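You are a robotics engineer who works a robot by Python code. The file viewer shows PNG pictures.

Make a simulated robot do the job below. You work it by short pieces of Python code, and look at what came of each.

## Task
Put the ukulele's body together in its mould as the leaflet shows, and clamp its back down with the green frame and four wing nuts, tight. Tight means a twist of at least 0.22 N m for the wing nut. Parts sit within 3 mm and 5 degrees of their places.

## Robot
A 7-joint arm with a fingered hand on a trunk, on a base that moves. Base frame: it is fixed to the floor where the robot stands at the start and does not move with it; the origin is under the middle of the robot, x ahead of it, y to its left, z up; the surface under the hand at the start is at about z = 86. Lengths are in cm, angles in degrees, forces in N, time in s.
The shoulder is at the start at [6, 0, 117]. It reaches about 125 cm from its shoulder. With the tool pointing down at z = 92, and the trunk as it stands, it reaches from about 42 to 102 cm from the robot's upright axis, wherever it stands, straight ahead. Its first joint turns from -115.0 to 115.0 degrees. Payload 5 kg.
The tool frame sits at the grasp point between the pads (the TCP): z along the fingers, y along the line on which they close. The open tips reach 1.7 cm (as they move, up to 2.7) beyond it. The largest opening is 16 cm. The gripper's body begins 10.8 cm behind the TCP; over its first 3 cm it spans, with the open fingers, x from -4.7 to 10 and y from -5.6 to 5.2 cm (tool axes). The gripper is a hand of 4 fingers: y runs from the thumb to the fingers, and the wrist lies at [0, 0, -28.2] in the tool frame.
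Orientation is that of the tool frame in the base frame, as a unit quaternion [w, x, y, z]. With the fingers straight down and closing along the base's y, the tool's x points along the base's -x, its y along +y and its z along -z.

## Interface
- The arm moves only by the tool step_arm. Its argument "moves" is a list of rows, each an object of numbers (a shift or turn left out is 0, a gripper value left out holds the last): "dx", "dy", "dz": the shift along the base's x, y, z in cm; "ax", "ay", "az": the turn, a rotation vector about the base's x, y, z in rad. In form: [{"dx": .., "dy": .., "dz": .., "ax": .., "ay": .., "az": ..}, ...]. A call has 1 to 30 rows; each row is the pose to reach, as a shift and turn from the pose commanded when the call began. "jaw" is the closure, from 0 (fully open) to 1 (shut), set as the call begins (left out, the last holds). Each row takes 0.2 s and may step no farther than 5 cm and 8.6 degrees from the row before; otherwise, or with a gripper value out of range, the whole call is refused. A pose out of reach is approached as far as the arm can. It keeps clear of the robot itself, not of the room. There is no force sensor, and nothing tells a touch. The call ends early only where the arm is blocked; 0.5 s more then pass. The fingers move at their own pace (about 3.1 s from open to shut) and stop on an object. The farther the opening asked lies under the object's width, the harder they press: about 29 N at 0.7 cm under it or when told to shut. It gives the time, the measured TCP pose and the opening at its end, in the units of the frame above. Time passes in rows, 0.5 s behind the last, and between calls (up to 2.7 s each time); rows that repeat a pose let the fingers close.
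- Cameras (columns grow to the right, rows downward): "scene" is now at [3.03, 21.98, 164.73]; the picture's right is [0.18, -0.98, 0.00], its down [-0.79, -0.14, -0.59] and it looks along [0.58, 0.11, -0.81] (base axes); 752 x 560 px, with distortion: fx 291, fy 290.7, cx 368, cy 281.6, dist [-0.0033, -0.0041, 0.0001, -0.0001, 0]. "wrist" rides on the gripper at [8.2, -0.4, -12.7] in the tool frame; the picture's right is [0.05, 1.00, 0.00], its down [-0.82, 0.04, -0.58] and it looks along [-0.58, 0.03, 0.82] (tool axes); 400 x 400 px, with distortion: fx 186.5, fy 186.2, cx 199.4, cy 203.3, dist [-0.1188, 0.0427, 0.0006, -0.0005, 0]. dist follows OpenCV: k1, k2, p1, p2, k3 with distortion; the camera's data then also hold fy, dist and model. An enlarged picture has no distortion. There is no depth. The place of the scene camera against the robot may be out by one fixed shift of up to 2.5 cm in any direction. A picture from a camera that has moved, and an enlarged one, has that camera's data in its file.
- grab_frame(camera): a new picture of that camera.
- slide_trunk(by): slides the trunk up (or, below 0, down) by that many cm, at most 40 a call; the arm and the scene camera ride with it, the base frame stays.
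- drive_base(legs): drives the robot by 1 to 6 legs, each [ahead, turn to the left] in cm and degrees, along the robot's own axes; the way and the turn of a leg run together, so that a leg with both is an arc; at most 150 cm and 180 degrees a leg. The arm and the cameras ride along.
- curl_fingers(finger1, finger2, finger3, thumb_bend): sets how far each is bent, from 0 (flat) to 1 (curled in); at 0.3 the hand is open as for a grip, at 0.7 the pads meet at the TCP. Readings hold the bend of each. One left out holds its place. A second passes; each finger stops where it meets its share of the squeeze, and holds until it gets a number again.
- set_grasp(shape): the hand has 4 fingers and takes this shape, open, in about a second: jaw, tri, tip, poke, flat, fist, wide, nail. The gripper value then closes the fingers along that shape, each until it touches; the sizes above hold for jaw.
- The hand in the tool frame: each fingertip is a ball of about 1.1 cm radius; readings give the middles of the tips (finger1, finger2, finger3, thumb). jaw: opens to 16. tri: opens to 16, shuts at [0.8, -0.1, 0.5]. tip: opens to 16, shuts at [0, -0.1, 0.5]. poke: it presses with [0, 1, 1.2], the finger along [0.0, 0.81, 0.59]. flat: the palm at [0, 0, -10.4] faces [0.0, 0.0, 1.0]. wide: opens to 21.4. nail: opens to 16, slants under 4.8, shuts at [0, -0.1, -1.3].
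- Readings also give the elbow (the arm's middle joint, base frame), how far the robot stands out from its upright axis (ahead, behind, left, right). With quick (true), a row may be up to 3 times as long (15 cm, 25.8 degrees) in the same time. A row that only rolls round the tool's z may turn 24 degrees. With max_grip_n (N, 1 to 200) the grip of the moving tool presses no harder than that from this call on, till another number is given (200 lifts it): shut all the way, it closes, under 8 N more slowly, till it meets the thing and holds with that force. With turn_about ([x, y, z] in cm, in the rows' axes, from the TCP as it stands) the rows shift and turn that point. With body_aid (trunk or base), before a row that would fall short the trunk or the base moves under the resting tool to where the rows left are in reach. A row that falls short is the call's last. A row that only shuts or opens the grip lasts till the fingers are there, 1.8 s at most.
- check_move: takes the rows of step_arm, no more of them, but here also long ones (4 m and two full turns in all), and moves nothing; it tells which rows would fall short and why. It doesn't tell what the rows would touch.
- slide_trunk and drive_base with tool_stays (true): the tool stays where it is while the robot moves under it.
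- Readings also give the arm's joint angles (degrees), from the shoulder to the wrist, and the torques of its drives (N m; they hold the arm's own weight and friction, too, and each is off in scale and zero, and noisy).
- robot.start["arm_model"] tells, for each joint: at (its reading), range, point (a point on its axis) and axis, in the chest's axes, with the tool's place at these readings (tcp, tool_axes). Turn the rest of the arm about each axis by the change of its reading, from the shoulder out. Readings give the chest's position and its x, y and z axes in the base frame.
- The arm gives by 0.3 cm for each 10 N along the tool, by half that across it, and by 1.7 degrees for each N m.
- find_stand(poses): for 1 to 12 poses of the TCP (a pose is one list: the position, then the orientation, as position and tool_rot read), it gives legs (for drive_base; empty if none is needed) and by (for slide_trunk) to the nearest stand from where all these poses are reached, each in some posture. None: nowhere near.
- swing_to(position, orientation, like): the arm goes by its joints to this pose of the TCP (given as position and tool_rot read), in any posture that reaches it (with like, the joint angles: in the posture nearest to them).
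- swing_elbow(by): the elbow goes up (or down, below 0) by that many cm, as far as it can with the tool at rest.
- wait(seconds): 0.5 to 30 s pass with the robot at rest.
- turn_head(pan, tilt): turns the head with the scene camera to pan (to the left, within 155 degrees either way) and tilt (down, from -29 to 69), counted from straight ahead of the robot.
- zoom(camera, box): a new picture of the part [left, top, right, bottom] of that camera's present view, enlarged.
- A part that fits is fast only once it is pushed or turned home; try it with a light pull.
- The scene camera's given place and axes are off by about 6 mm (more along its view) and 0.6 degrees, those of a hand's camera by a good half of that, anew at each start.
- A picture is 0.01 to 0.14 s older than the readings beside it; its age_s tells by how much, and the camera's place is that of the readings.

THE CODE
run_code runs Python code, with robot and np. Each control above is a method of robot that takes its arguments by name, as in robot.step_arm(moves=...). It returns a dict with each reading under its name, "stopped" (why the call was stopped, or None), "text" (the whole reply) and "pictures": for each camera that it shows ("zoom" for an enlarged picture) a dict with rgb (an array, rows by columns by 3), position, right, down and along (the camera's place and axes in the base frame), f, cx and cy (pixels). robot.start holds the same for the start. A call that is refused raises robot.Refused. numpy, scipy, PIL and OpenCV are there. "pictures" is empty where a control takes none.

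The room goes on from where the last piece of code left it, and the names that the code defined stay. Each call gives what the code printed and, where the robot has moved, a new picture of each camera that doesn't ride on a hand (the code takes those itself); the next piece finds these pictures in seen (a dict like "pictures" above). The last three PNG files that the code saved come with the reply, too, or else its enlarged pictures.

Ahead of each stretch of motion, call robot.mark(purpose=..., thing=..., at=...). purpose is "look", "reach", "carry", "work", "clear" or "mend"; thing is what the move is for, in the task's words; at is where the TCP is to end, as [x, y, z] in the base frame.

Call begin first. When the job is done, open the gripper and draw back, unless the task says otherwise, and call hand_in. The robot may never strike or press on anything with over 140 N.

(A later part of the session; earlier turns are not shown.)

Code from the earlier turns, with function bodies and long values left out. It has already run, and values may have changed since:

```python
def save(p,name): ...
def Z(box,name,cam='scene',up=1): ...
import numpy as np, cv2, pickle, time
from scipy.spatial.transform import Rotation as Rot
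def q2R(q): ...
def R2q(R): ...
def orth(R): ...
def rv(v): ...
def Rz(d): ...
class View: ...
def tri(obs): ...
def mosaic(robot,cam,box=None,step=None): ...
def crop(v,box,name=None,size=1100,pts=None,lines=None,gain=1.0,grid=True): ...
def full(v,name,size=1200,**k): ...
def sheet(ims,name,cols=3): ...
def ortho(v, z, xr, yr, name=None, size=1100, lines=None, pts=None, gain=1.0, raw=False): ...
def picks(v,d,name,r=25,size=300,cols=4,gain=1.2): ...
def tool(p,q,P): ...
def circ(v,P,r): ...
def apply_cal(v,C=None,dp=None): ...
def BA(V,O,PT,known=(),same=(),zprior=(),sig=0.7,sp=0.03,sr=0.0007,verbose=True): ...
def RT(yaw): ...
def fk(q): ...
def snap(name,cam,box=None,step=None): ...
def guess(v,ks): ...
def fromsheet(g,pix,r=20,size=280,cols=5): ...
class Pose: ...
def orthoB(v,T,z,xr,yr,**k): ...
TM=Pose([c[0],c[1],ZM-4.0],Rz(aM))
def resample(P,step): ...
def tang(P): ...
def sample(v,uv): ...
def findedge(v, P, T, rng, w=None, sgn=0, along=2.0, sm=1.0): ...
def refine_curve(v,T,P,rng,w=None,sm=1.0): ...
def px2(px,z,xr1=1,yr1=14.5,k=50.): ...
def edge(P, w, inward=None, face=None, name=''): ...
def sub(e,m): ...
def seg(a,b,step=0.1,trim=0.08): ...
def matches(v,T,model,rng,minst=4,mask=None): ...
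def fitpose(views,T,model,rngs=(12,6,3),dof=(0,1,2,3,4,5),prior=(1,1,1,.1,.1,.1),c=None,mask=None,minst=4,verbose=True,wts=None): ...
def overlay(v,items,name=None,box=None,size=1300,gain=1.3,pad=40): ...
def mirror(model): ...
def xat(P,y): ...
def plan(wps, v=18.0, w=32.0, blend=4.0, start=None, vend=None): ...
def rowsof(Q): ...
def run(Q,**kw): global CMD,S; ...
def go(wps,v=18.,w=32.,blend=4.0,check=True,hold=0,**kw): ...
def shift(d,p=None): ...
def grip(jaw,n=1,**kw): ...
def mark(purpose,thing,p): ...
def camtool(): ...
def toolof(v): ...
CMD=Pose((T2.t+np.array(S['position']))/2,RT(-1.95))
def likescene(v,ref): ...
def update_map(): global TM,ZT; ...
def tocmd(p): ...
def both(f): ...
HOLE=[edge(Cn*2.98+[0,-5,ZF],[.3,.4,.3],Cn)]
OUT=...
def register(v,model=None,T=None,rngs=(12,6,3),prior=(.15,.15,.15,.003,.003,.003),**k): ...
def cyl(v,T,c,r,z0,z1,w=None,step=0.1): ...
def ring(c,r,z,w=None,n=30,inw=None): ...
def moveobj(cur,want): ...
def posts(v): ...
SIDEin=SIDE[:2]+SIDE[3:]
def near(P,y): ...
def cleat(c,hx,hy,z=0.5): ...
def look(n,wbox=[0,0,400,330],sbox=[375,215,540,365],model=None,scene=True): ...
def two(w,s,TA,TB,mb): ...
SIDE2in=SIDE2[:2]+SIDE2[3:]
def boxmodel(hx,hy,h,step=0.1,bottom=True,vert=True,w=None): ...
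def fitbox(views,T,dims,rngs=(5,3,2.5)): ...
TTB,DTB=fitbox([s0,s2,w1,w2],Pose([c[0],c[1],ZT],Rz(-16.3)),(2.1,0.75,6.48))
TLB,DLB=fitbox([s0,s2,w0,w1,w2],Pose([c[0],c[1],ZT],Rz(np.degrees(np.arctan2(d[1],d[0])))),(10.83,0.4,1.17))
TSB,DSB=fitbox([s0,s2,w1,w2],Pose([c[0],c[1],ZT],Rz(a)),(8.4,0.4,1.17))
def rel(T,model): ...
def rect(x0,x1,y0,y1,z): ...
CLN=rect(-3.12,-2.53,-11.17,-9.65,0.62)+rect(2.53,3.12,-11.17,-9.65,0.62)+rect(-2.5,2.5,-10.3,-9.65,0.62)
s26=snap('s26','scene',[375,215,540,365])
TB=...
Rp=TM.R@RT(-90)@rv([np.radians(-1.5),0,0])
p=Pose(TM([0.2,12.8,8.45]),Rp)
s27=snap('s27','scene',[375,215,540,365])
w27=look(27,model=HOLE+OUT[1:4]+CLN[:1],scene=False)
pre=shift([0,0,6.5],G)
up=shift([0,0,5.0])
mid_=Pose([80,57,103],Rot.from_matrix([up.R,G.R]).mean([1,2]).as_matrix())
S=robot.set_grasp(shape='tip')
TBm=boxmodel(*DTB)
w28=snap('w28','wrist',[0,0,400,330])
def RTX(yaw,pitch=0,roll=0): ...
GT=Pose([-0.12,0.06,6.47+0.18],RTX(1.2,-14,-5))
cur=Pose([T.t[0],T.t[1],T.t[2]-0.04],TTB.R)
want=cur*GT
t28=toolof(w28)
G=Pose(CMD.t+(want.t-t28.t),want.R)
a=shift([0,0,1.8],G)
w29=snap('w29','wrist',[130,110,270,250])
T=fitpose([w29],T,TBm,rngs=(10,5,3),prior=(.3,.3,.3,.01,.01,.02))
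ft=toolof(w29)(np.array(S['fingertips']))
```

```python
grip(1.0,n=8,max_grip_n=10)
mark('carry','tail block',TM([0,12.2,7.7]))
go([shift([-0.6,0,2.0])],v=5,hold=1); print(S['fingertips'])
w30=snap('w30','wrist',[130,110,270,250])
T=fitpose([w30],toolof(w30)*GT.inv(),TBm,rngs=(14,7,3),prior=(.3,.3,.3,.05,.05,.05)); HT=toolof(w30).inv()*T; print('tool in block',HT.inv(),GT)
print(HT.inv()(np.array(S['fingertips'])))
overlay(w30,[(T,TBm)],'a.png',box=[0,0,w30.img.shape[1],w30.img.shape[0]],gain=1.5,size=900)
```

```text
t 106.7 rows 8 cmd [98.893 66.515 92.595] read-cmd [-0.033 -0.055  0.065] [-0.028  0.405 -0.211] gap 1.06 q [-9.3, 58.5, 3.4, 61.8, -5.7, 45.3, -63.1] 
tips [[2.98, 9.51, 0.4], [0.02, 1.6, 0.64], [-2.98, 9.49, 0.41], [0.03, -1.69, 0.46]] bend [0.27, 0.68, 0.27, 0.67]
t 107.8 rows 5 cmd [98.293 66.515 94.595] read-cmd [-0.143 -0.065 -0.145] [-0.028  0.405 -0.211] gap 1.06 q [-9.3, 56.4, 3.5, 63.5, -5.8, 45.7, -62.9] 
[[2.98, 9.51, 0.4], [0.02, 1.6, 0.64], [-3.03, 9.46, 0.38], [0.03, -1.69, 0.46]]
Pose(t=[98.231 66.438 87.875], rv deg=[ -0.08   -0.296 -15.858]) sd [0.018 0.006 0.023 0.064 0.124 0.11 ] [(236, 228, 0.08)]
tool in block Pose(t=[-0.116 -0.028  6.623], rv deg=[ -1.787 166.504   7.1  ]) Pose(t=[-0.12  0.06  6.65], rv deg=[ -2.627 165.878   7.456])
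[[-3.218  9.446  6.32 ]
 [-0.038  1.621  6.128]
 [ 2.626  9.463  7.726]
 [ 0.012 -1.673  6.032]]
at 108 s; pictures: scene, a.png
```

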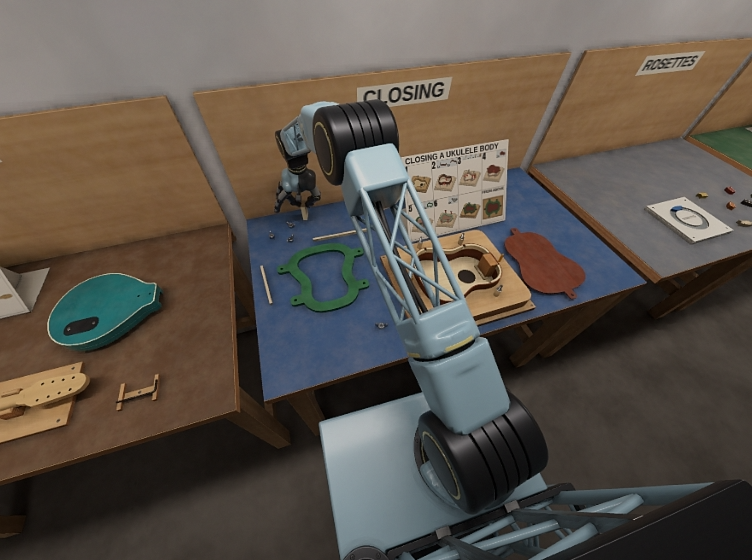

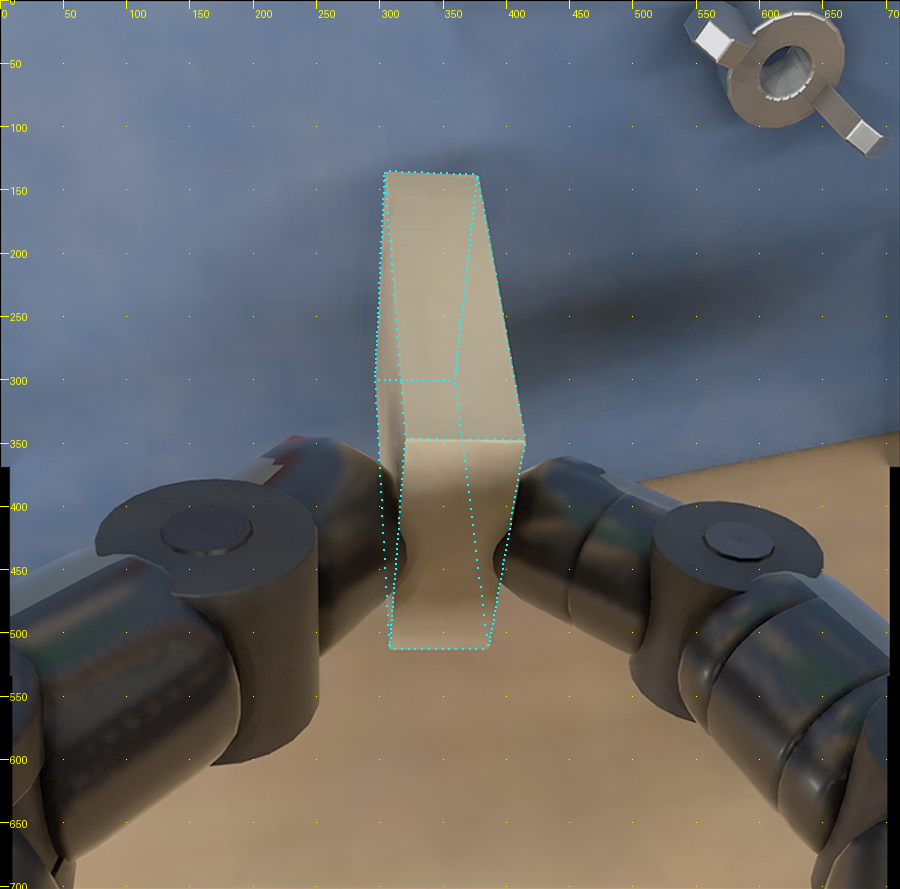

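```python
lean=rv([np.radians(4.5),0,0])
want=TM*Pose([0,12.1,2.3],lean); tgt=want*HT.inv(); print(tgt.t,(TM.inv()*tgt)(np.array(S['fingertips'])))
a=shift([-3,0,103.5-CMD.t[2]]); a.blend=8; b=Pose([tgt.t[0]+0.5,tgt.t[1]-0.8,104.0],tgt.R); b.blend=4
go([a,tocmd(b),tocmd(tgt)],v=20,blend=4,hold=1)
TA=TM*Pose([-0.03,0,0.01],np.eye(3)); TB=TM*Pose([0.08,-0.02,0.01],np.eye(3))
MOULD3=HOLE+OUT
w31,s31=look(31,model=HOLE+OUT[1:4])
for vs in ([s31],[w31,s31]):
    Ta=fitpose(vs,TA,SIDEin,rngs=(8,5,3),dof=(0,1,5)); Tb=fitpose(vs,TB,SIDE2in,rngs=(8,5,3),dof=(0,1,5)); print(TM.inv()*Ta,TM.inv()*Tb)
T=fitpose([w31],toolof(w31)*HT,TBm,rngs=(8,5,3),prior=(.3,.3,.3,.05,.05,.05)); print('block',TM.inv()*T)
CLT=rect(-2.75,-2.15,10.95,12.5,0.5)+rect(2.15,2.75,10.95,12.5,0.5)+rect(-2.1,2.1,10.95,11.63,0.5)
overlay(w31,[(T,TBm),(TM,CLT+posts(w31)+HOLE+OUT),(Ta,SIDEin),(Tb,SIDE2in)],'a.png',size=1500); overlay(s31,[(T,TBm),(TM,posts(s31)),(Ta,SIDEin),(Tb,SIDE2in)],'b.png',size=1200)
```

```text
[52.129 36.265 96.607] [[-3.218 21.021  9.342]
 [-0.038 13.235  8.536]
 [ 2.626 20.927 10.745]
 [ 0.012  9.959  8.182]]
t 112.4 rows 21 cmd [52.259 36.265 96.607] read-cmd [ 0.041  0.025 -0.127] [ 0.072  0.043 -0.126] gap 1.06 q [46.9, 20.4, 23.9, 134.4, 18.8, 20.1, -134.9] 
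Pose(t=[52.322 24.725 87.738], rv deg=[-0.09  -0.066  0.341]) sd [0.013 0.026 0.015 0.047 0.037 0.042] [(287, 242, 0.25)]
  cam corr [ 0.01  -0.022 -0.004] [ 0.089  0.066 -0.097]
  tool-cmd [-0.061 -0.01   0.034] [ 0.104  0.034 -0.157]
Pose(t=[52.217 24.791 87.797], rv deg=[0.029 0.03  0.247]) sd [0.042 0.04  0.049 0.028 0.03  0.019] [(652, 560, 0.29)]
  cam corr [ 0.039 -0.035 -0.138] [-0.029 -0.03  -0.003]
Pose(t=[52.335 24.724 87.717], rv deg=[0.    0.    0.141]) sd [0.005 0.007 0.    0.    0.    0.042] [(384, 345, 0.2)]
Pose(t=[52.317 24.676 87.717], rv deg=[0.    0.    0.576]) sd [0.023 0.012 0.    0.    0.    0.176] [(172, 149, 0.35)]
Pose(t=[0.04 0.01 0.01], rv deg=[ 0.     0.    -0.103]) Pose(t=[ 0.022 -0.038  0.01 ], rv deg=[0.    0.    0.332])
Pose(t=[52.334 24.732 87.717], rv deg=[0.    0.    0.095]) sd [0.003 0.003 0.    0.    0.    0.027] [(210, 178, 0.42), (384, 341, 0.23)]
Pose(t=[52.383 24.702 87.717], rv deg=[0.    0.    0.292]) sd [0.007 0.007 0.    0.    0.    0.054] [(305, 266, 0.29), (170, 149, 0.36)]
Pose(t=[0.039 0.018 0.01 ], rv deg=[ 0.     0.    -0.149]) Pose(t=[ 0.088 -0.013  0.01 ], rv deg=[0.    0.    0.048])
Pose(t=[52.314 36.819 90.06 ], rv deg=[4.746 0.048 0.044]) sd [0.02  0.008 0.025 0.074 0.13  0.124] [(226, 206, 0.16)]
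block Pose(t=[ 0.071 12.105  2.353], rv deg=[ 4.746  0.037 -0.2  ])
at 112 s; pictures: scene, a.png, b.png
```

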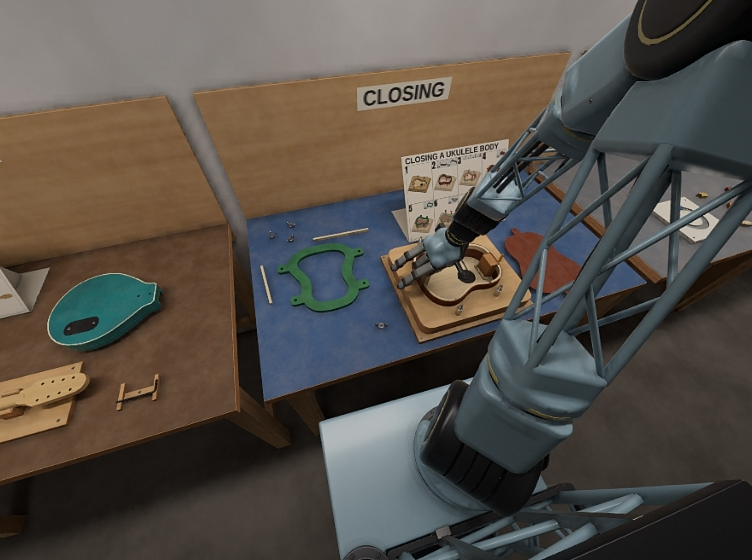

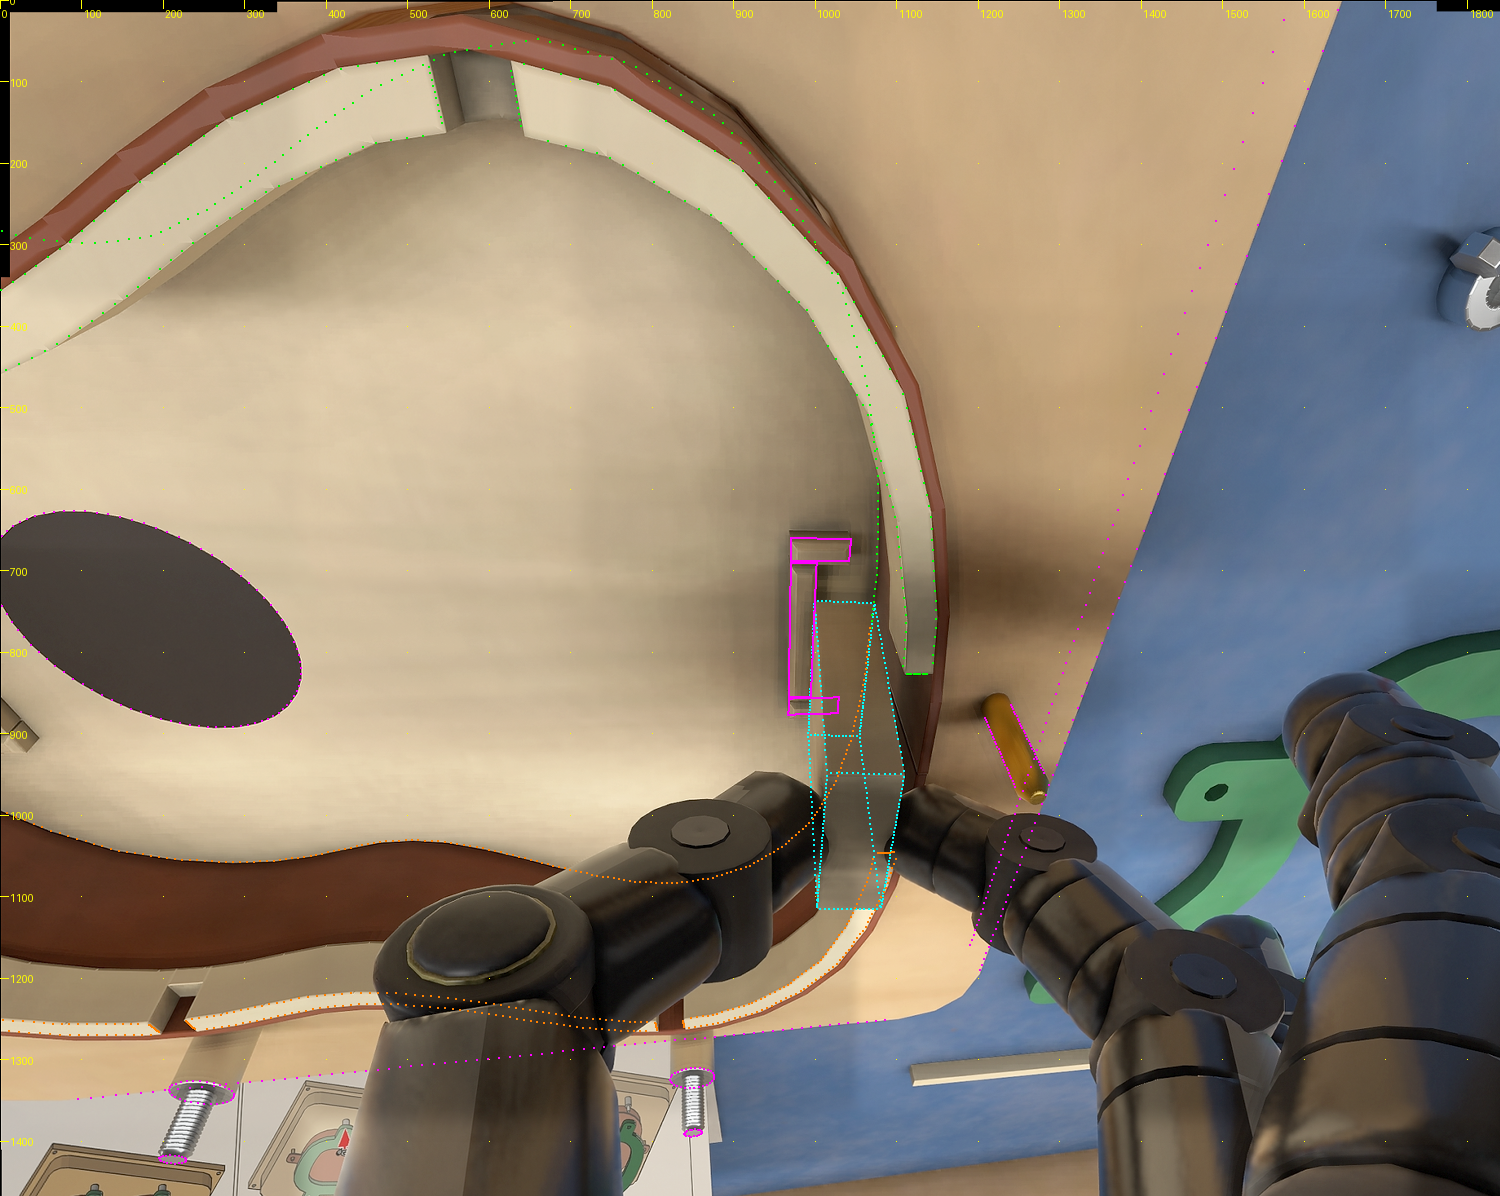

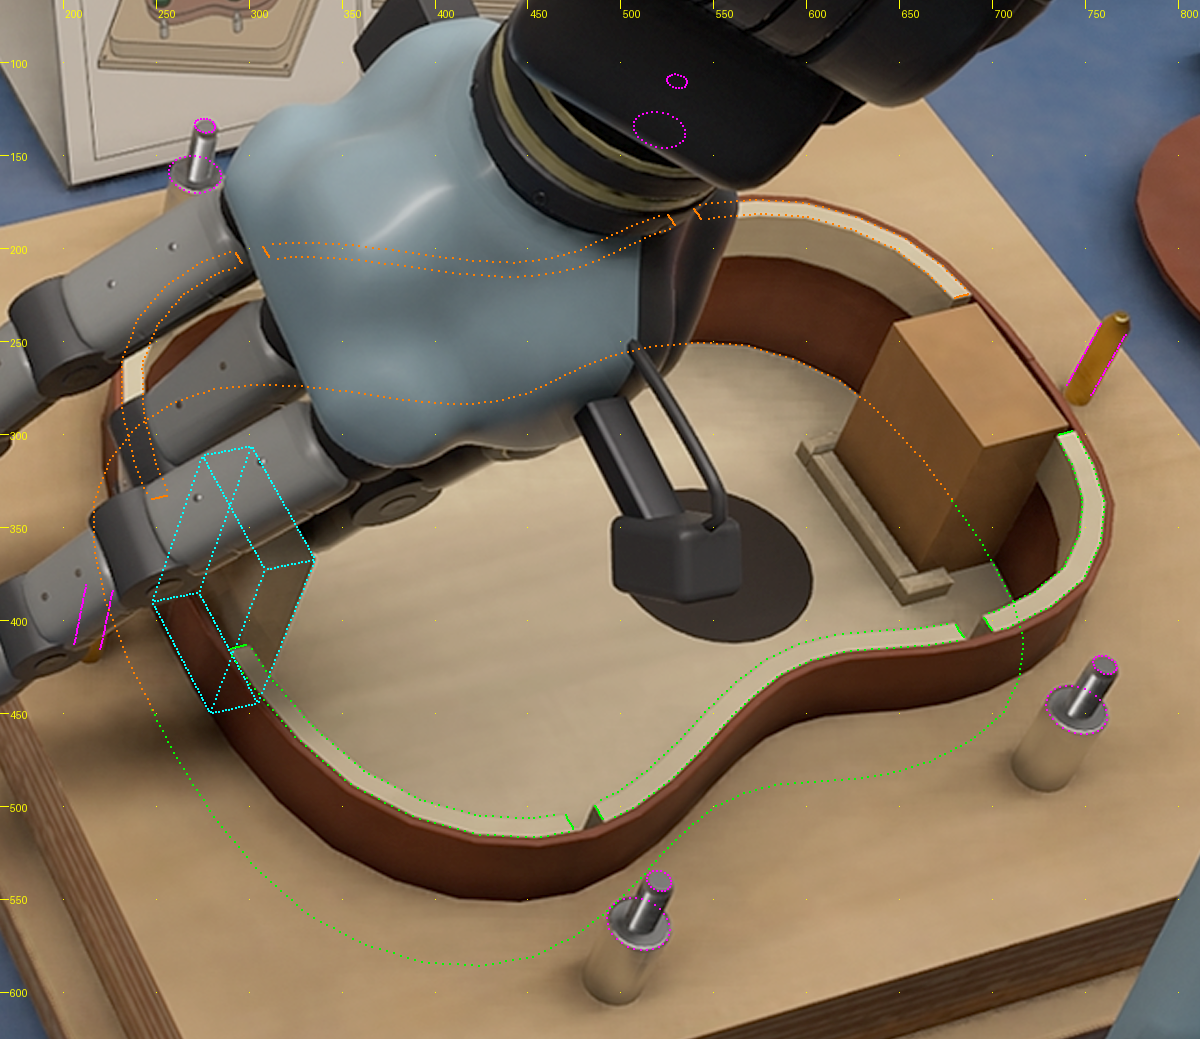

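```python
TA,TB=Ta,Tb
want=TM*Pose([0,12.48,1.48],lean)
go([moveobj(T,want)],v=1.5,w=3,hold=1)
SAB=rel(TA,SIDEin)+rel(TB,SIDE2in)
w32=look(32,model=HOLE+OUT[1:4]+SAB,scene=False)
T=fitpose([w32],toolof(w32)*HT,TBm,rngs=(8,5,3),prior=(.3,.3,.3,.05,.05,.05)); print('block',TM.inv()*T)
u=w32.proj(TM([-1.5,12.3,0.6]))
overlay(w32,[(T,TBm),(TM,CLT)],'a.png',box=[u[0]-110,u[1]-90,u[0]+110,u[1]+180],size=1200,gain=1.8)
```

```text
t 113.9 rows 7 cmd [52.183 36.668 95.736] read-cmd [-0.043 -0.118  0.154] [0.164 0.061 0.003] gap 1.13 q [46.5, 21.1, 23.9, 134.9, 18.4, 18.8, -134.8] 
Pose(t=[52.311 24.774 87.627], rv deg=[-0.137 -0.081  0.215]) sd [0.006 0.006 0.008 0.019 0.026 0.015] [(798, 671, 0.29)]
  cam corr [ 0.006 -0.11   0.119] [0.137 0.082 0.029]
  tool-cmd [-0.159 -0.141  0.181] [ 0.16   0.138 -0.013]
Pose(t=[52.123 37.147 89.358], rv deg=[5.553 0.158 0.706]) sd [0.021 0.017 0.026 0.135 0.141 0.194] [(160, 140, 0.14)]
block Pose(t=[-0.119 12.434  1.651], rv deg=[5.554 0.146 0.462])
at 114 s; pictures: scene, a.png
```

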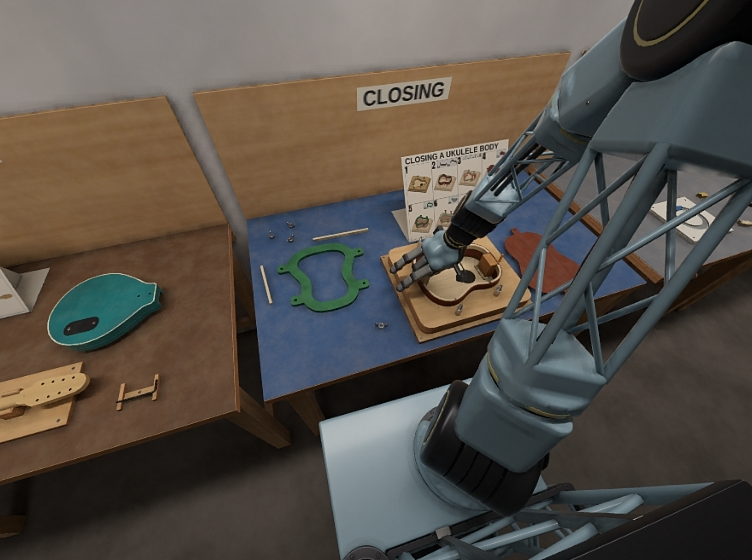

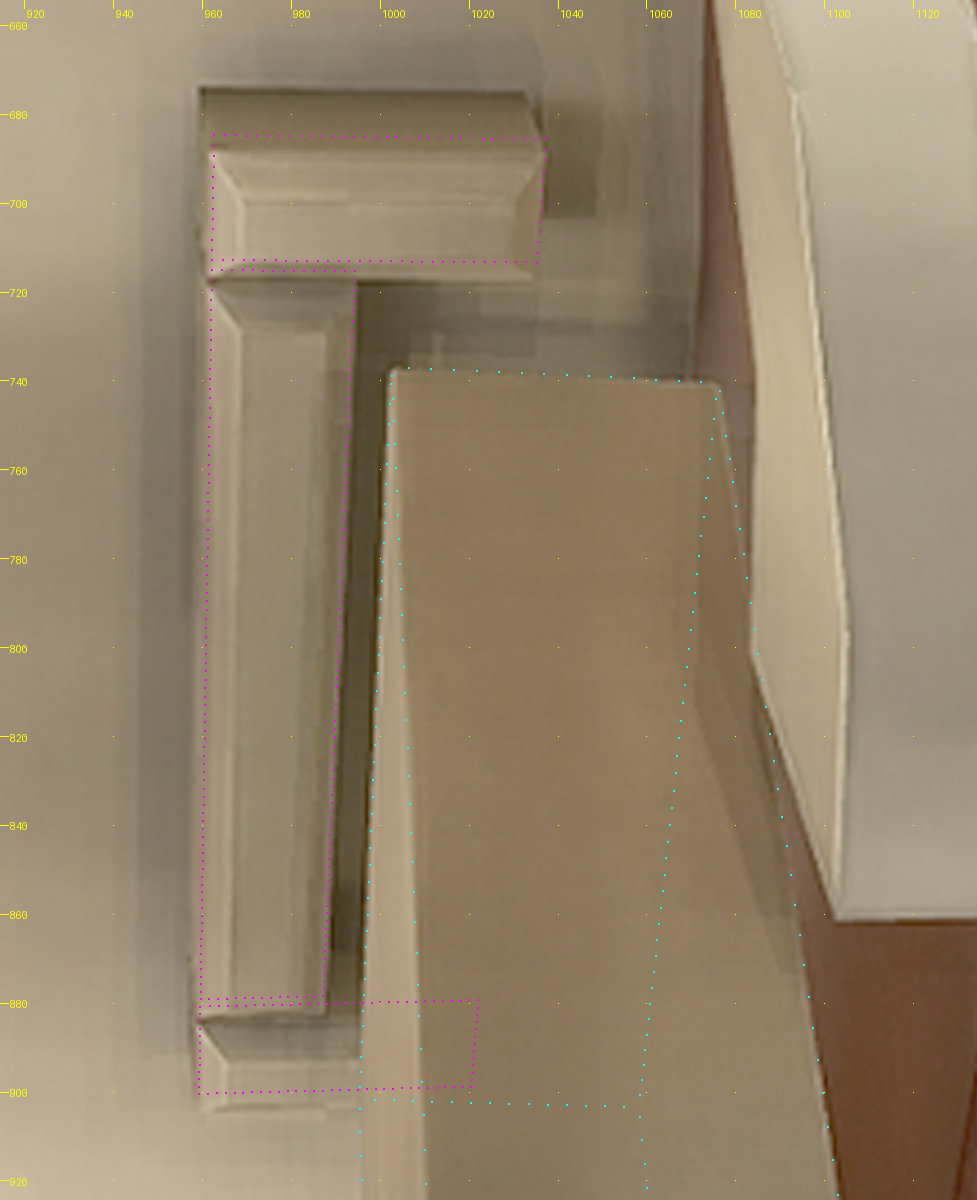

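```python
def cleatm(x0,x1,y0,y1):
    m=[]
    for a,b,n in (((x0,y0),(x1,y0),(0,-1,0)),((x0,y1),(x1,y1),(0,1,0)),((x0,y0),(x0,y1),(-1,0,0)),((x1,y0),(x1,y1),(1,0,0))):
        n=np.array(n,float); m.append(edge(seg(a+(0.5,),b+(0.5,),0.08,0.1),None)); m.append(edge(seg(a+(0.02,),b+(0.02,),0.08,0.1),None,face=n))
    return m
CLTm=cleatm(-2.75,-2.15,10.95,12.5)+cleatm(2.15,2.75,10.95,12.5)+cleatm(-2.1,2.1,10.95,11.63)
for v in (w31,w32):
    register(v,HOLE+OUT[1:4]+posts(v),rngs=(6,4,3),prior=(.2,.2,.2,.003,.003,.003))
    fitpose([v],TM,CLTm,rngs=(5,3),dof=(0,1),minst=2)
    Ta=fitpose([v],TA,SIDEin,rngs=(8,5,3)); Tb=fitpose([v],TB,SIDE2in,rngs=(8,5,3)); print(TM.inv()*Ta,TM.inv()*Tb)
T=fitpose([w32],toolof(w32)*HT,TBm,rngs=(8,5,3),prior=(.3,.3,.3,.05,.05,.05)); print('block',TM.inv()*T)
print((TM.inv()*toolof(w32))(np.array(S['fingertips'])))
overlay(w32,[(T,TBm),(TM,CLT+posts(w32))],'a.png',box=[900,650,1400,1150],size=1200,gain=1.8)
```

```text
Pose(t=[52.294 24.715 87.707], rv deg=[-0.014 -0.01   0.241]) sd [0.013 0.029 0.016 0.051 0.038 0.045] [(288, 238, 0.25)]
  cam corr [ 0.003 -0.007  0.004] [0.014 0.01  0.003]
  tool-cmd [ 0.016 -0.416  0.907] [ 0.364  0.09  -0.353]
Pose(t=[52.308 24.706 87.707], rv deg=[0.    0.    0.244]) sd [0.009 0.005 0.    0.    0.    0.   ] [(243, 166, 0.56)]
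Pose(t=[52.245 24.739 87.615], rv deg=[ 0.188  0.618 -0.068]) sd [0.034 0.011 0.043 0.109 0.268 0.043] [(210, 187, 0.32)]
Pose(t=[52.374 24.738 87.653], rv deg=[-0.084 -0.591  0.17 ]) sd [0.026 0.023 0.021 0.152 0.136 0.246] [(302, 288, 0.27)]
Pose(t=[-0.049  0.025 -0.092], rv deg=[ 0.19   0.617 -0.312]) Pose(t=[ 0.079  0.024 -0.054], rv deg=[-0.086 -0.591 -0.073])
Pose(t=[52.291 24.707 87.709], rv deg=[0.037 0.003 0.277]) sd [0.013 0.026 0.015 0.048 0.037 0.043] [(289, 241, 0.25)]
  cam corr [ 0.008  0.025 -0.009] [-0.037 -0.003 -0.033]
  tool-cmd [-0.149 -0.129  0.171] [ 0.123  0.135 -0.046]
Pose(t=[52.374 24.716 87.707], rv deg=[0.    0.    0.244]) sd [0.007 0.005 0.    0.    0.    0.   ] [(256, 188, 0.46)]
Pose(t=[52.251 24.764 87.614], rv deg=[0.187 0.686 0.014]) sd [0.029 0.011 0.037 0.108 0.222 0.046] [(196, 180, 0.31)]
Pose(t=[52.38  24.74  87.637], rv deg=[-0.086 -0.675  0.163]) sd [0.026 0.019 0.021 0.132 0.132 0.223] [(314, 293, 0.27)]
Pose(t=[-0.043  0.05  -0.093], rv deg=[ 0.189  0.686 -0.23 ]) Pose(t=[ 0.085  0.026 -0.07 ], rv deg=[-0.087 -0.675 -0.081])
Pose(t=[52.133 37.155 89.348], rv deg=[5.516 0.153 0.673]) sd [0.021 0.017 0.026 0.134 0.141 0.194] [(160, 140, 0.14)]
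block Pose(t=[-0.108 12.441  1.641], rv deg=[5.517 0.142 0.429])
[[-3.337 21.288  8.628]
 [-0.143 13.336  7.897]
 [ 2.509 21.212 10.021]
 [-0.079 10.232  7.486]]
at 114 s; pictures: a.png
```

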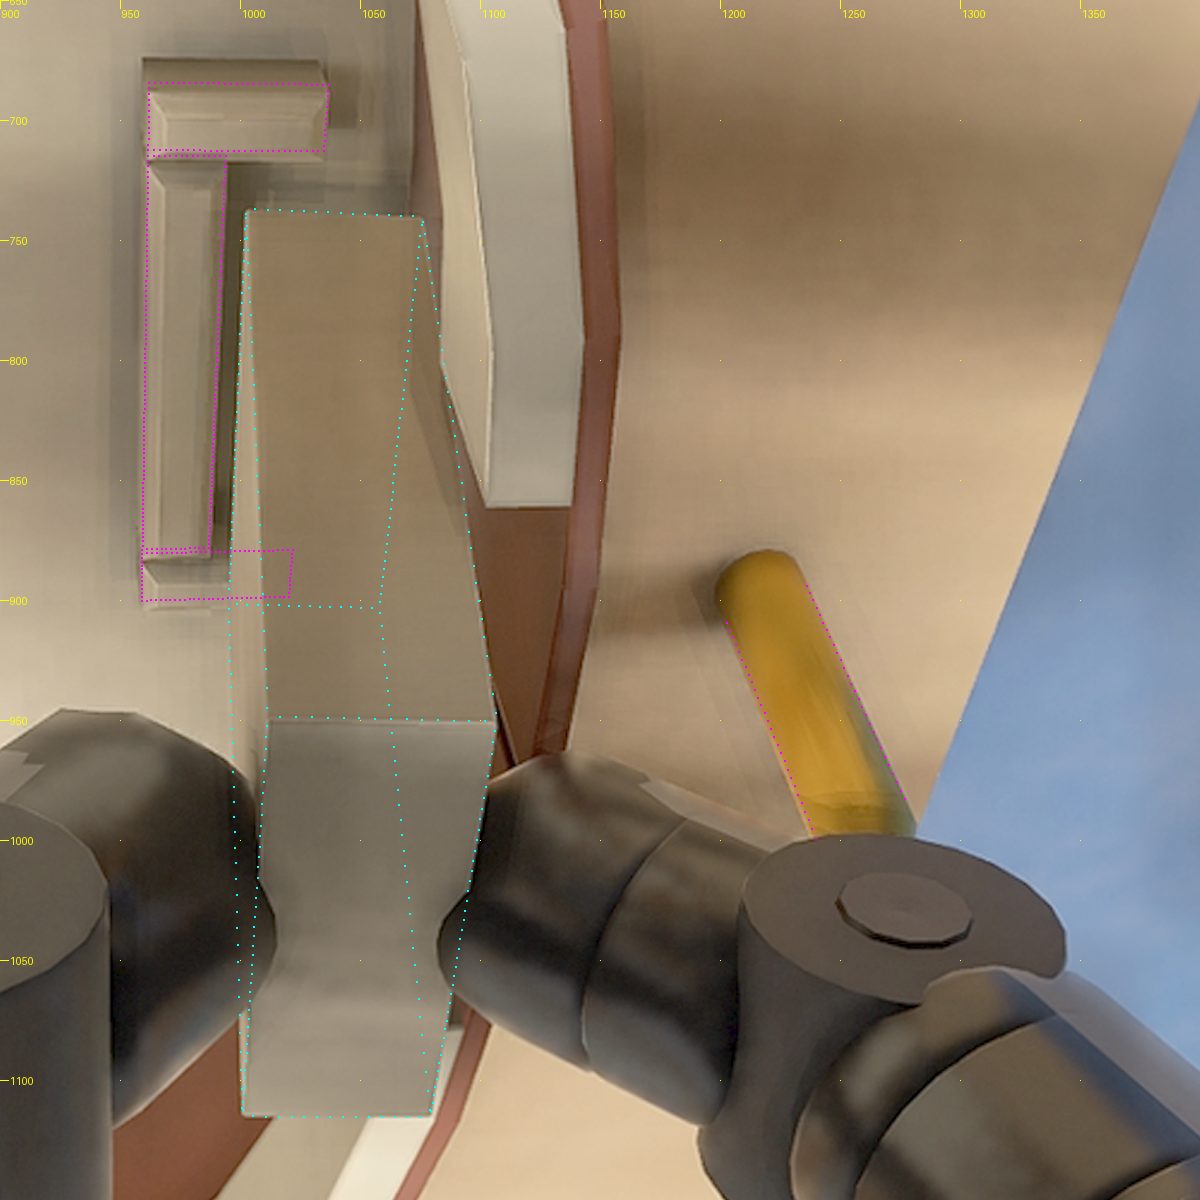

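```python
go([shift([0.1,-0.05,0.2])],v=1,hold=3)
w33=look(33,wbox=[0,60,330,330],model=HOLE+OUT[1:4]+CLTm,scene=False)
T=fitpose([w33],toolof(w33)*HT,TBm,rngs=(8,5,3),prior=(.3,.3,.3,.05,.05,.05)); print('block',TM.inv()*T)
fitpose([w33],TM,CLTm,rngs=(5,3),dof=(0,1),minst=2)
u=w33.proj(TM([-1.5,12.3,0.6]))
overlay(w33,[(T,TBm),(TM,CLT)],'a.png',box=[u[0]-110,u[1]-90,u[0]+110,u[1]+180],size=1000,gain=1.8)
```

```text
t 115.0 rows 5 cmd [52.283 36.618 95.936] read-cmd [-0.213 -0.138  0.004] [ 0.177  0.184 -0.101] gap 1.08 q [46.6, 21.0, 23.9, 134.9, 18.5, 19.0, -134.8] 
Pose(t=[52.401 24.709 87.669], rv deg=[-0.106 -0.049  0.242]) sd [0.012 0.02  0.014 0.041 0.038 0.034] [(537, 404, 0.5)]
  cam corr [-0.091 -0.03   0.064] [0.106 0.049 0.001]
  tool-cmd [-0.245 -0.067  0.057] [ 0.092  0.137 -0.073]
Pose(t=[52.141 37.134 89.421], rv deg=[5.056 0.11  0.533]) sd [0.021 0.014 0.025 0.122 0.134 0.169] [(181, 160, 0.14)]
block Pose(t=[-0.101 12.421  1.714], rv deg=[5.056 0.1   0.289])
Pose(t=[52.362 24.719 87.707], rv deg=[0.    0.    0.244]) sd [0.007 0.005 0.    0.    0.    0.   ] [(259, 195, 0.46)]
at 115 s; pictures: scene, a.png
```

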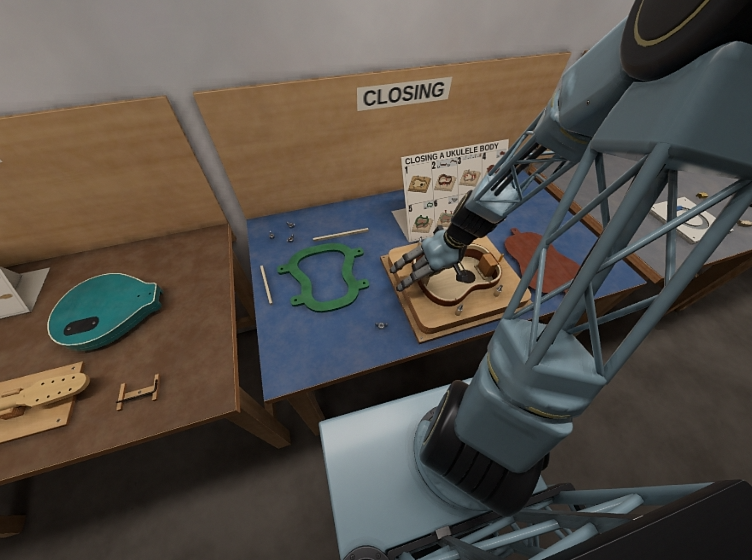

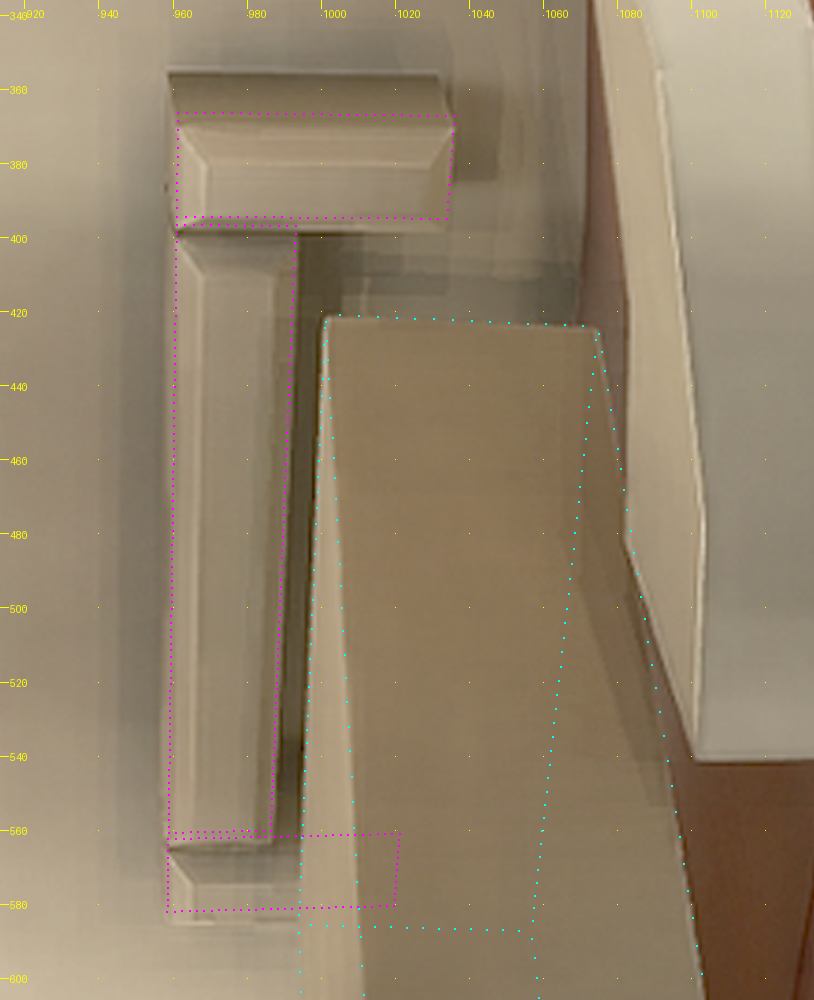

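```python
def cleatm(x0,x1,y0,y1):
    m=[]
    for a,b,n in (((x0,y0),(x1,y0),(0,-1,0)),((x0,y1),(x1,y1),(0,1,0)),((x0,y0),(x0,y1),(-1,0,0)),((x1,y0),(x1,y1),(1,0,0))):
        n=np.array(n,float); m.append(edge(seg(a+(0.63,),b+(0.63,),0.08,0.1),None)); m.append(edge(seg(a+(0.02,),b+(0.02,),0.08,0.1),None,face=n))
    return m
CLTm=cleatm(-2.75,-2.15,10.93,12.48)+cleatm(2.15,2.75,10.93,12.48)+cleatm(-2.1,2.1,10.93,11.61)
CLT=rect(-2.75,-2.15,10.93,12.48,0.63)+rect(2.15,2.75,10.93,12.48,0.63)+rect(-2.1,2.1,10.93,11.61,0.63)
go([shift([0.1,0.03,0.0])],v=1,hold=2)
w34=look(34,wbox=[0,60,330,330],model=HOLE+OUT[1:4]+CLTm,scene=False)
T=fitpose([w34],toolof(w34)*HT,TBm,rngs=(8,5,3),prior=(.3,.3,.3,.05,.05,.05)); print('block',TM.inv()*T)
fitpose([w34],TM,CLTm,rngs=(4,3),dof=(0,1),minst=2)
u=w34.proj(TM([-1.5,12.3,0.6]))
Tl=Pose(T.t-[0,0,(TM.inv()*T).t[2]-0.63],T.R)
overlay(w34,[(T,TBm),(TM,CLT),(Tl,[e for e in TBm if e['name']=='bot'])],'a.png',box=[u[0]-110,u[1]-90,u[0]+110,u[1]+180],size=1000,gain=1.8)
```

```text
t 115.8 rows 3 cmd [52.383 36.648 95.936] read-cmd [-0.183  0.062  0.214] [ 0.177  0.184 -0.101] gap 1.08 q [46.3, 20.9, 23.8, 134.7, 18.4, 19.1, -134.5] 
Pose(t=[52.363 24.754 87.687], rv deg=[-0.126 -0.036  0.266]) sd [0.012 0.02  0.015 0.041 0.04  0.033] [(542, 411, 0.34)]
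  cam corr [-0.053 -0.076  0.048] [ 0.126  0.036 -0.022]
  tool-cmd [-0.196 -0.065  0.126] [ 0.124  0.135 -0.06 ]
Pose(t=[52.291 37.17  89.49 ], rv deg=[5.082 0.104 0.545]) sd [0.021 0.013 0.025 0.119 0.132 0.143] [(191, 171, 0.13)]
block Pose(t=[ 0.049 12.456  1.783], rv deg=[5.082 0.093 0.302])
Pose(t=[52.295 24.722 87.707], rv deg=[0.    0.    0.244]) sd [0.006 0.004 0.    0.    0.    0.   ] [(273, 203, 0.41)]
at 116 s; pictures: scene, a.png
```

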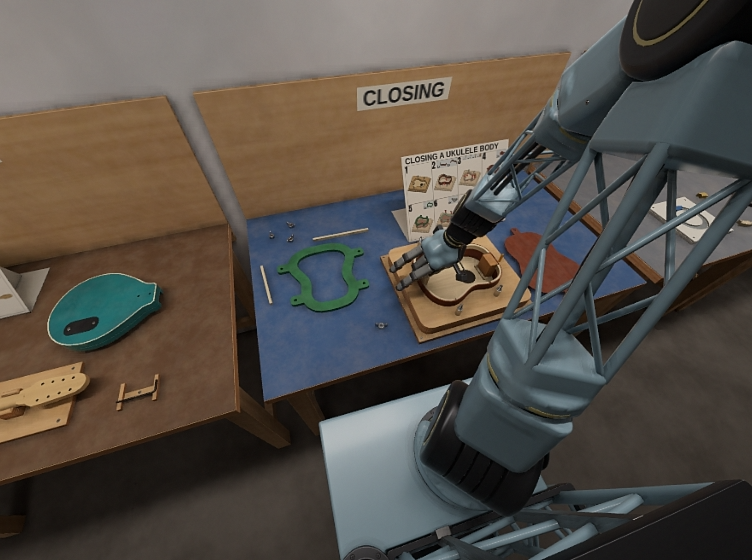

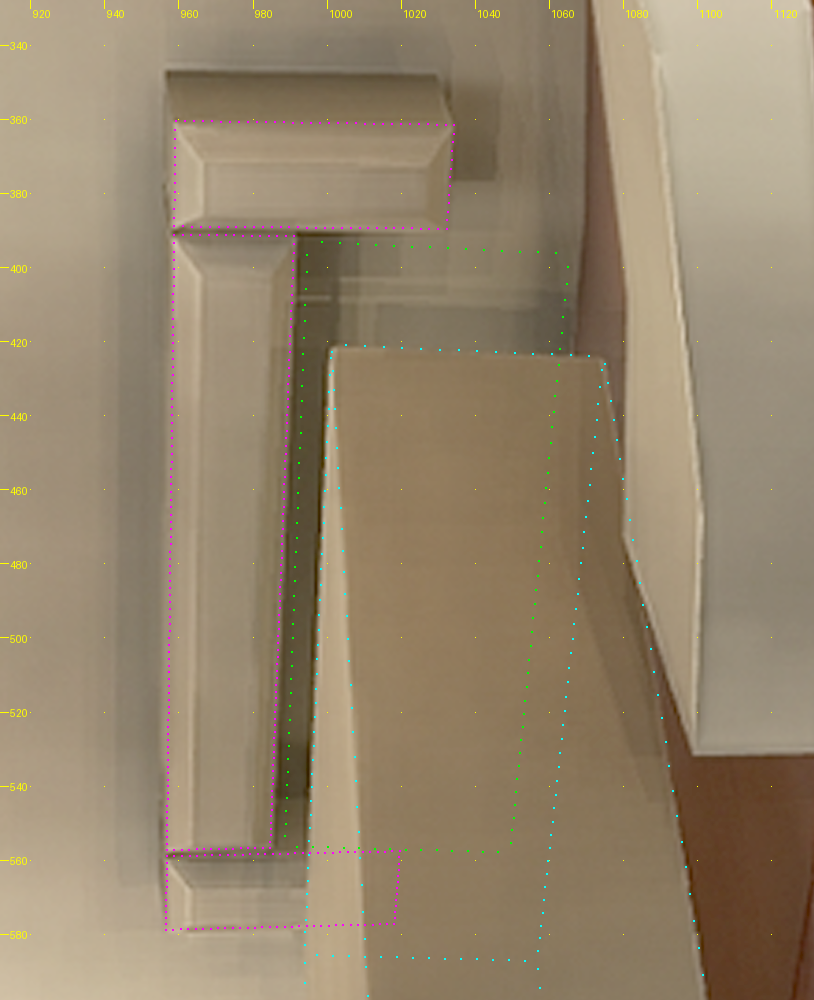

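```python
mark('clear','tail block',shift([0,-0.5,5]))
grip(1-2.0/16,n=2)
go([shift([0,-0.5,5.0])],v=10)
w35,s35=look(35,model=HOLE+OUT[1:4]+CLTm)
T=fitpose([w35],TM*Pose([0,12.45,0.02],np.eye(3)),[e for e in TBm if e['name']!='bot'],rngs=(10,5,3),prior=(.3,.3,.3,.05,.05,.05)); print('block',TM.inv()*T); TTBf=T
TA=fitpose([w35,s35],TA,SIDEin,rngs=(8,5,3),dof=(0,1,5)); TB=fitpose([w35,s35],TB,SIDE2in,rngs=(8,5,3),dof=(0,1,5)); print(TM.inv()*TA,TM.inv()*TB)
overlay(w35,[(T,TBm),(TM,CLT+posts(w35)),(TA,SIDEin),(TB,SIDE2in)],'a.png',size=1400,gain=1.3)
```

```text
t 117.5 rows 2 cmd [52.383 36.648 95.936] read-cmd [-0.183  0.052  0.214] [0.164 0.061 0.003] gap 2.13 q [46.4, 20.9, 23.9, 134.7, 18.4, 19.1, -134.5] 
tips [[3.0, 12.46, -1.43], [-0.03, 1.97, 0.6], [-2.99, 12.15, -1.22], [-0.03, -2.27, 0.44]] bend [0.02, 0.65, 0.05, 0.65]
t 119.1 rows 5 cmd [ 52.383  36.148 100.936] read-cmd [-0.023  0.032  0.114] [0.164 0.061 0.003] gap 2.13 q [47.6, 15.2, 24.3, 133.2, 18.4, 26.2, -133.6] 
Pose(t=[52.36  24.71  87.726], rv deg=[-0.082 -0.055  0.224]) sd [0.018 0.027 0.017 0.049 0.045 0.033] [(550, 459, 0.28)]
  cam corr [-0.046 -0.034  0.005] [0.082 0.055 0.02 ]
  tool-cmd [-0.201 -0.011  0.007] [ 0.1    0.083 -0.081]
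Pose(t=[52.24  24.779 87.76 ], rv deg=[0.026 0.023 0.264]) sd [0.044 0.04  0.05  0.031 0.031 0.019] [(734, 627, 0.24)]
  cam corr [ 0.039 -0.014 -0.093] [-0.026 -0.023 -0.02 ]
Pose(t=[52.247 37.149 87.75 ], rv deg=[ 0.036 -0.055  0.28 ]) sd [0.074 0.024 0.061 0.163 0.401 0.14 ] [(224, 208, 0.09)]
block Pose(t=[ 0.005 12.435  0.043], rv deg=[ 0.036 -0.055  0.036])
Pose(t=[52.351 24.756 87.717], rv deg=[0.    0.    0.212]) sd [0.003 0.003 0.    0.    0.    0.026] [(232, 208, 0.34), (377, 362, 0.23)]
Pose(t=[52.393 24.699 87.717], rv deg=[0.    0.    0.251]) sd [0.005 0.005 0.    0.    0.    0.039] [(362, 301, 0.17), (183, 169, 0.17)]
Pose(t=[0.057 0.042 0.01 ], rv deg=[ 0.     0.    -0.032]) Pose(t=[ 0.099 -0.015  0.01 ], rv deg=[0.    0.    0.007])
at 119 s; pictures: scene, a.png
```

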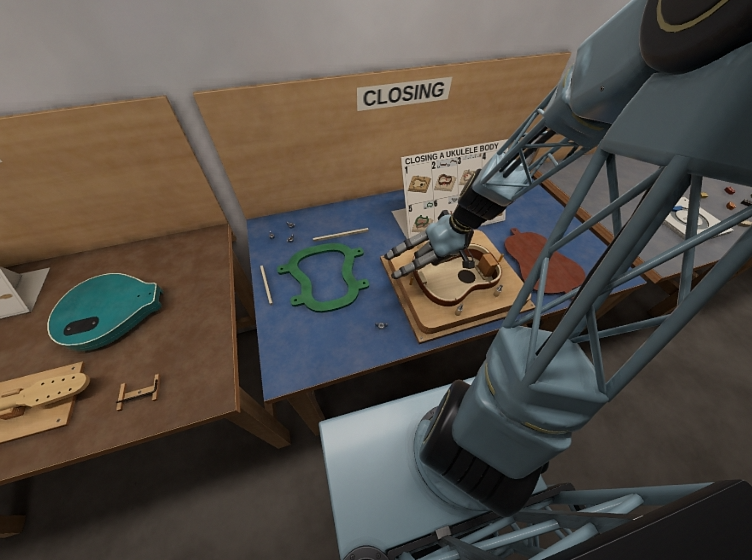

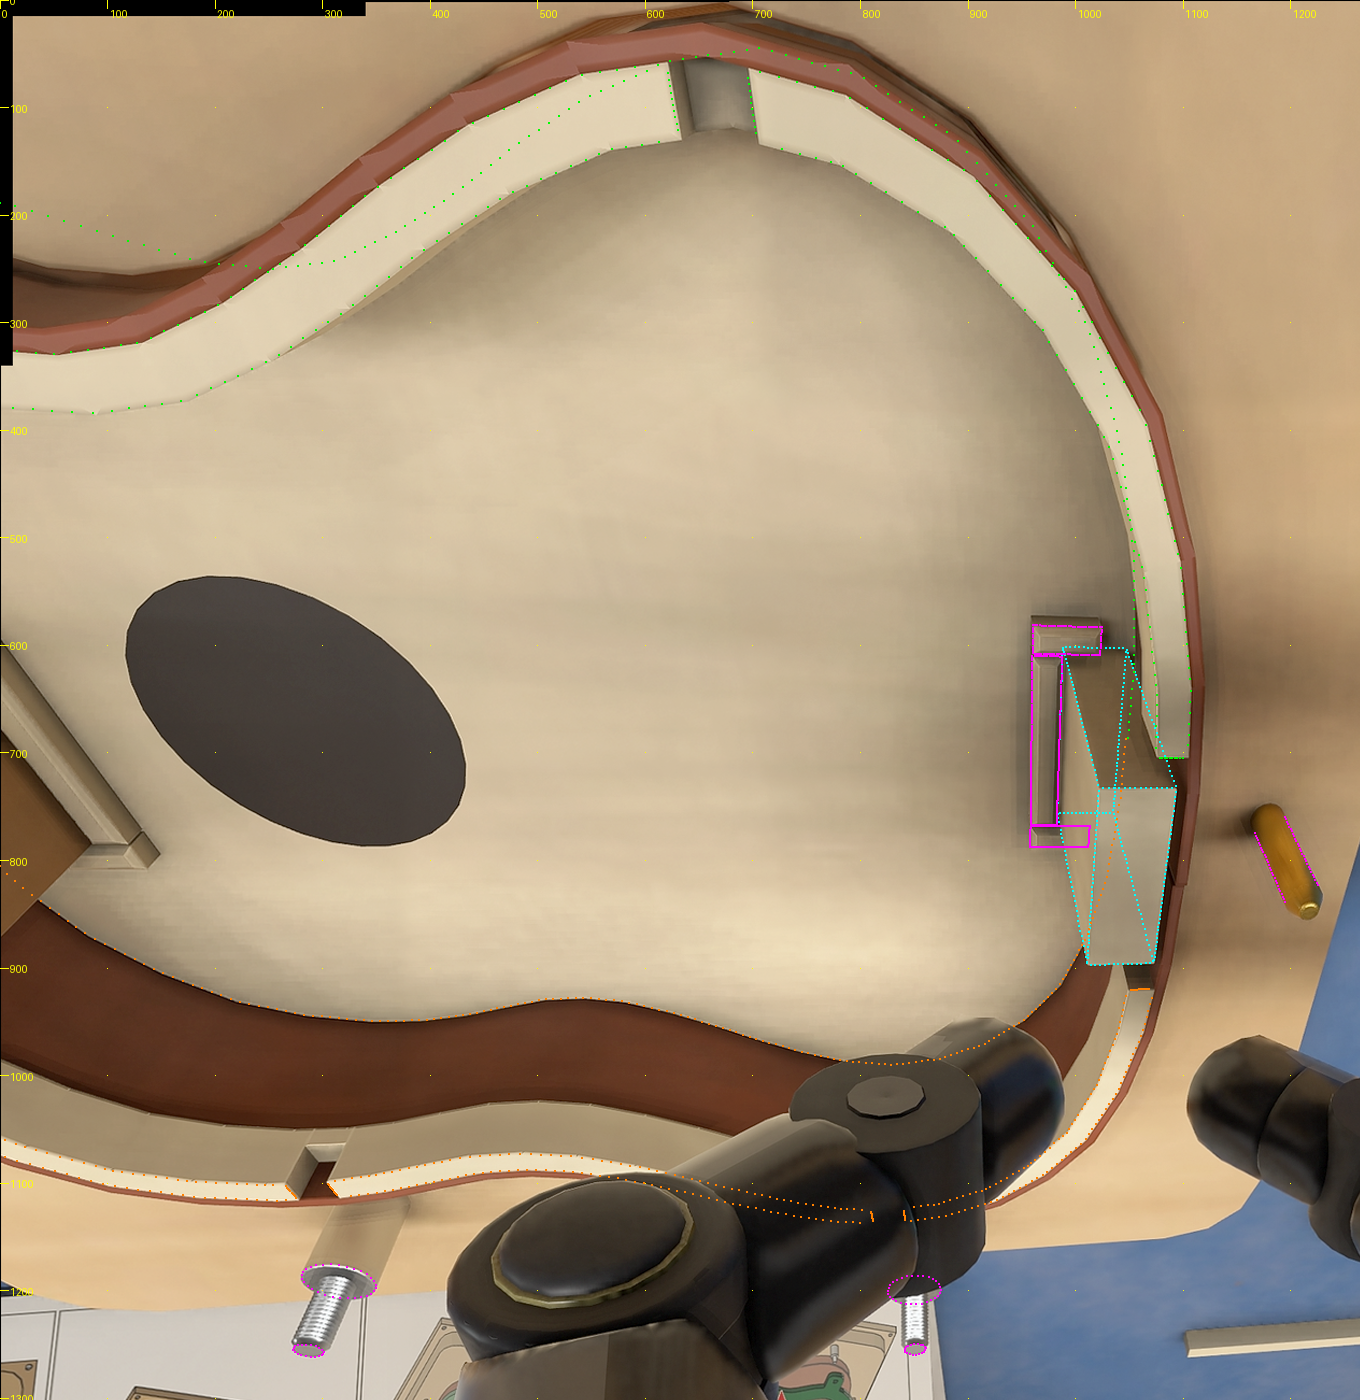

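```python
OFF=np.array([-0.08,-0.04,0.03])
LB=boxmodel(DLB[0],0.4,1.14,step=0.12); SB=boxmodel(DSB[0],0.4,1.14,step=0.12)
GB=Pose([0,0.1,1.87],RT(0))
TLB=Pose(TLB.t,TLB.R@Rz(180))
G=TLB*GB; print(G.R); pre=shift([0,0,6.5],G)
mark('reach','long brace',G)
m=Pose([72,48,101],Rot.from_matrix([CMD.R,G.R]).mean([1,2]).as_matrix()); m.blend=10
go([m,tocmd(pre)],v=22,w=40)
S=robot.set_grasp(shape='jaw')
go([shift([0,0,-4.6])],v=2,jaw=1-2.0/16,hold=1); print(S['fingertips'])
w36=snap('w36','wrist',[60,0,330,330]); 
T=fitpose([w36],TLB,LB,rngs=(10,5,3),prior=(.3,.3,.3,.002,.002,.02)); print('tool in brace',T.inv()*toolof(w36),GB)
overlay(w36,[(T,LB)],'a.png',box=[0,0,w36.img.shape[1],w36.img.shape[0]],gain=1.3)
```

```text
[[ 0.03  1.    0.  ]
 [ 1.   -0.03  0.  ]
 [ 0.    0.   -1.  ]]
t 122.6 rows 15 cmd [85.777 55.256 94.241] read-cmd [-0.127  0.074  0.039] [-0.242  0.085  0.111] gap 2.14 q [-11.2, 49.2, -11.7, 78.2, 10.7, 53.8, -3.2] 
t 127.1 rows 16 cmd [85.777 55.256 89.641] read-cmd [ 0.023  0.054 -0.011] [-0.08   0.082  0.111] gap 2.1 q [-10.7, 52.3, -10.9, 78.7, 11.1, 50.1, -3.5] 
[[2.95, 1.94, 0.58], [0.03, 2.01, 0.61], [-3.03, 2.01, 0.63], [0.01, -2.28, 0.41]]
Pose(t=[85.458 55.3   85.881], rv deg=[ -0.024  -0.023 -91.732]) sd [0.003 0.012 0.065 0.112 0.115 0.017] [(372, 366, 0.05)]
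tool in brace Pose(t=[0.082 0.185 3.847], rv deg=[ -0.148 179.821  -0.233]) Pose(t=[0.   0.1  1.87], rv deg=[  0. 180.   0.])
at 127 s; pictures: scene, a.png
```

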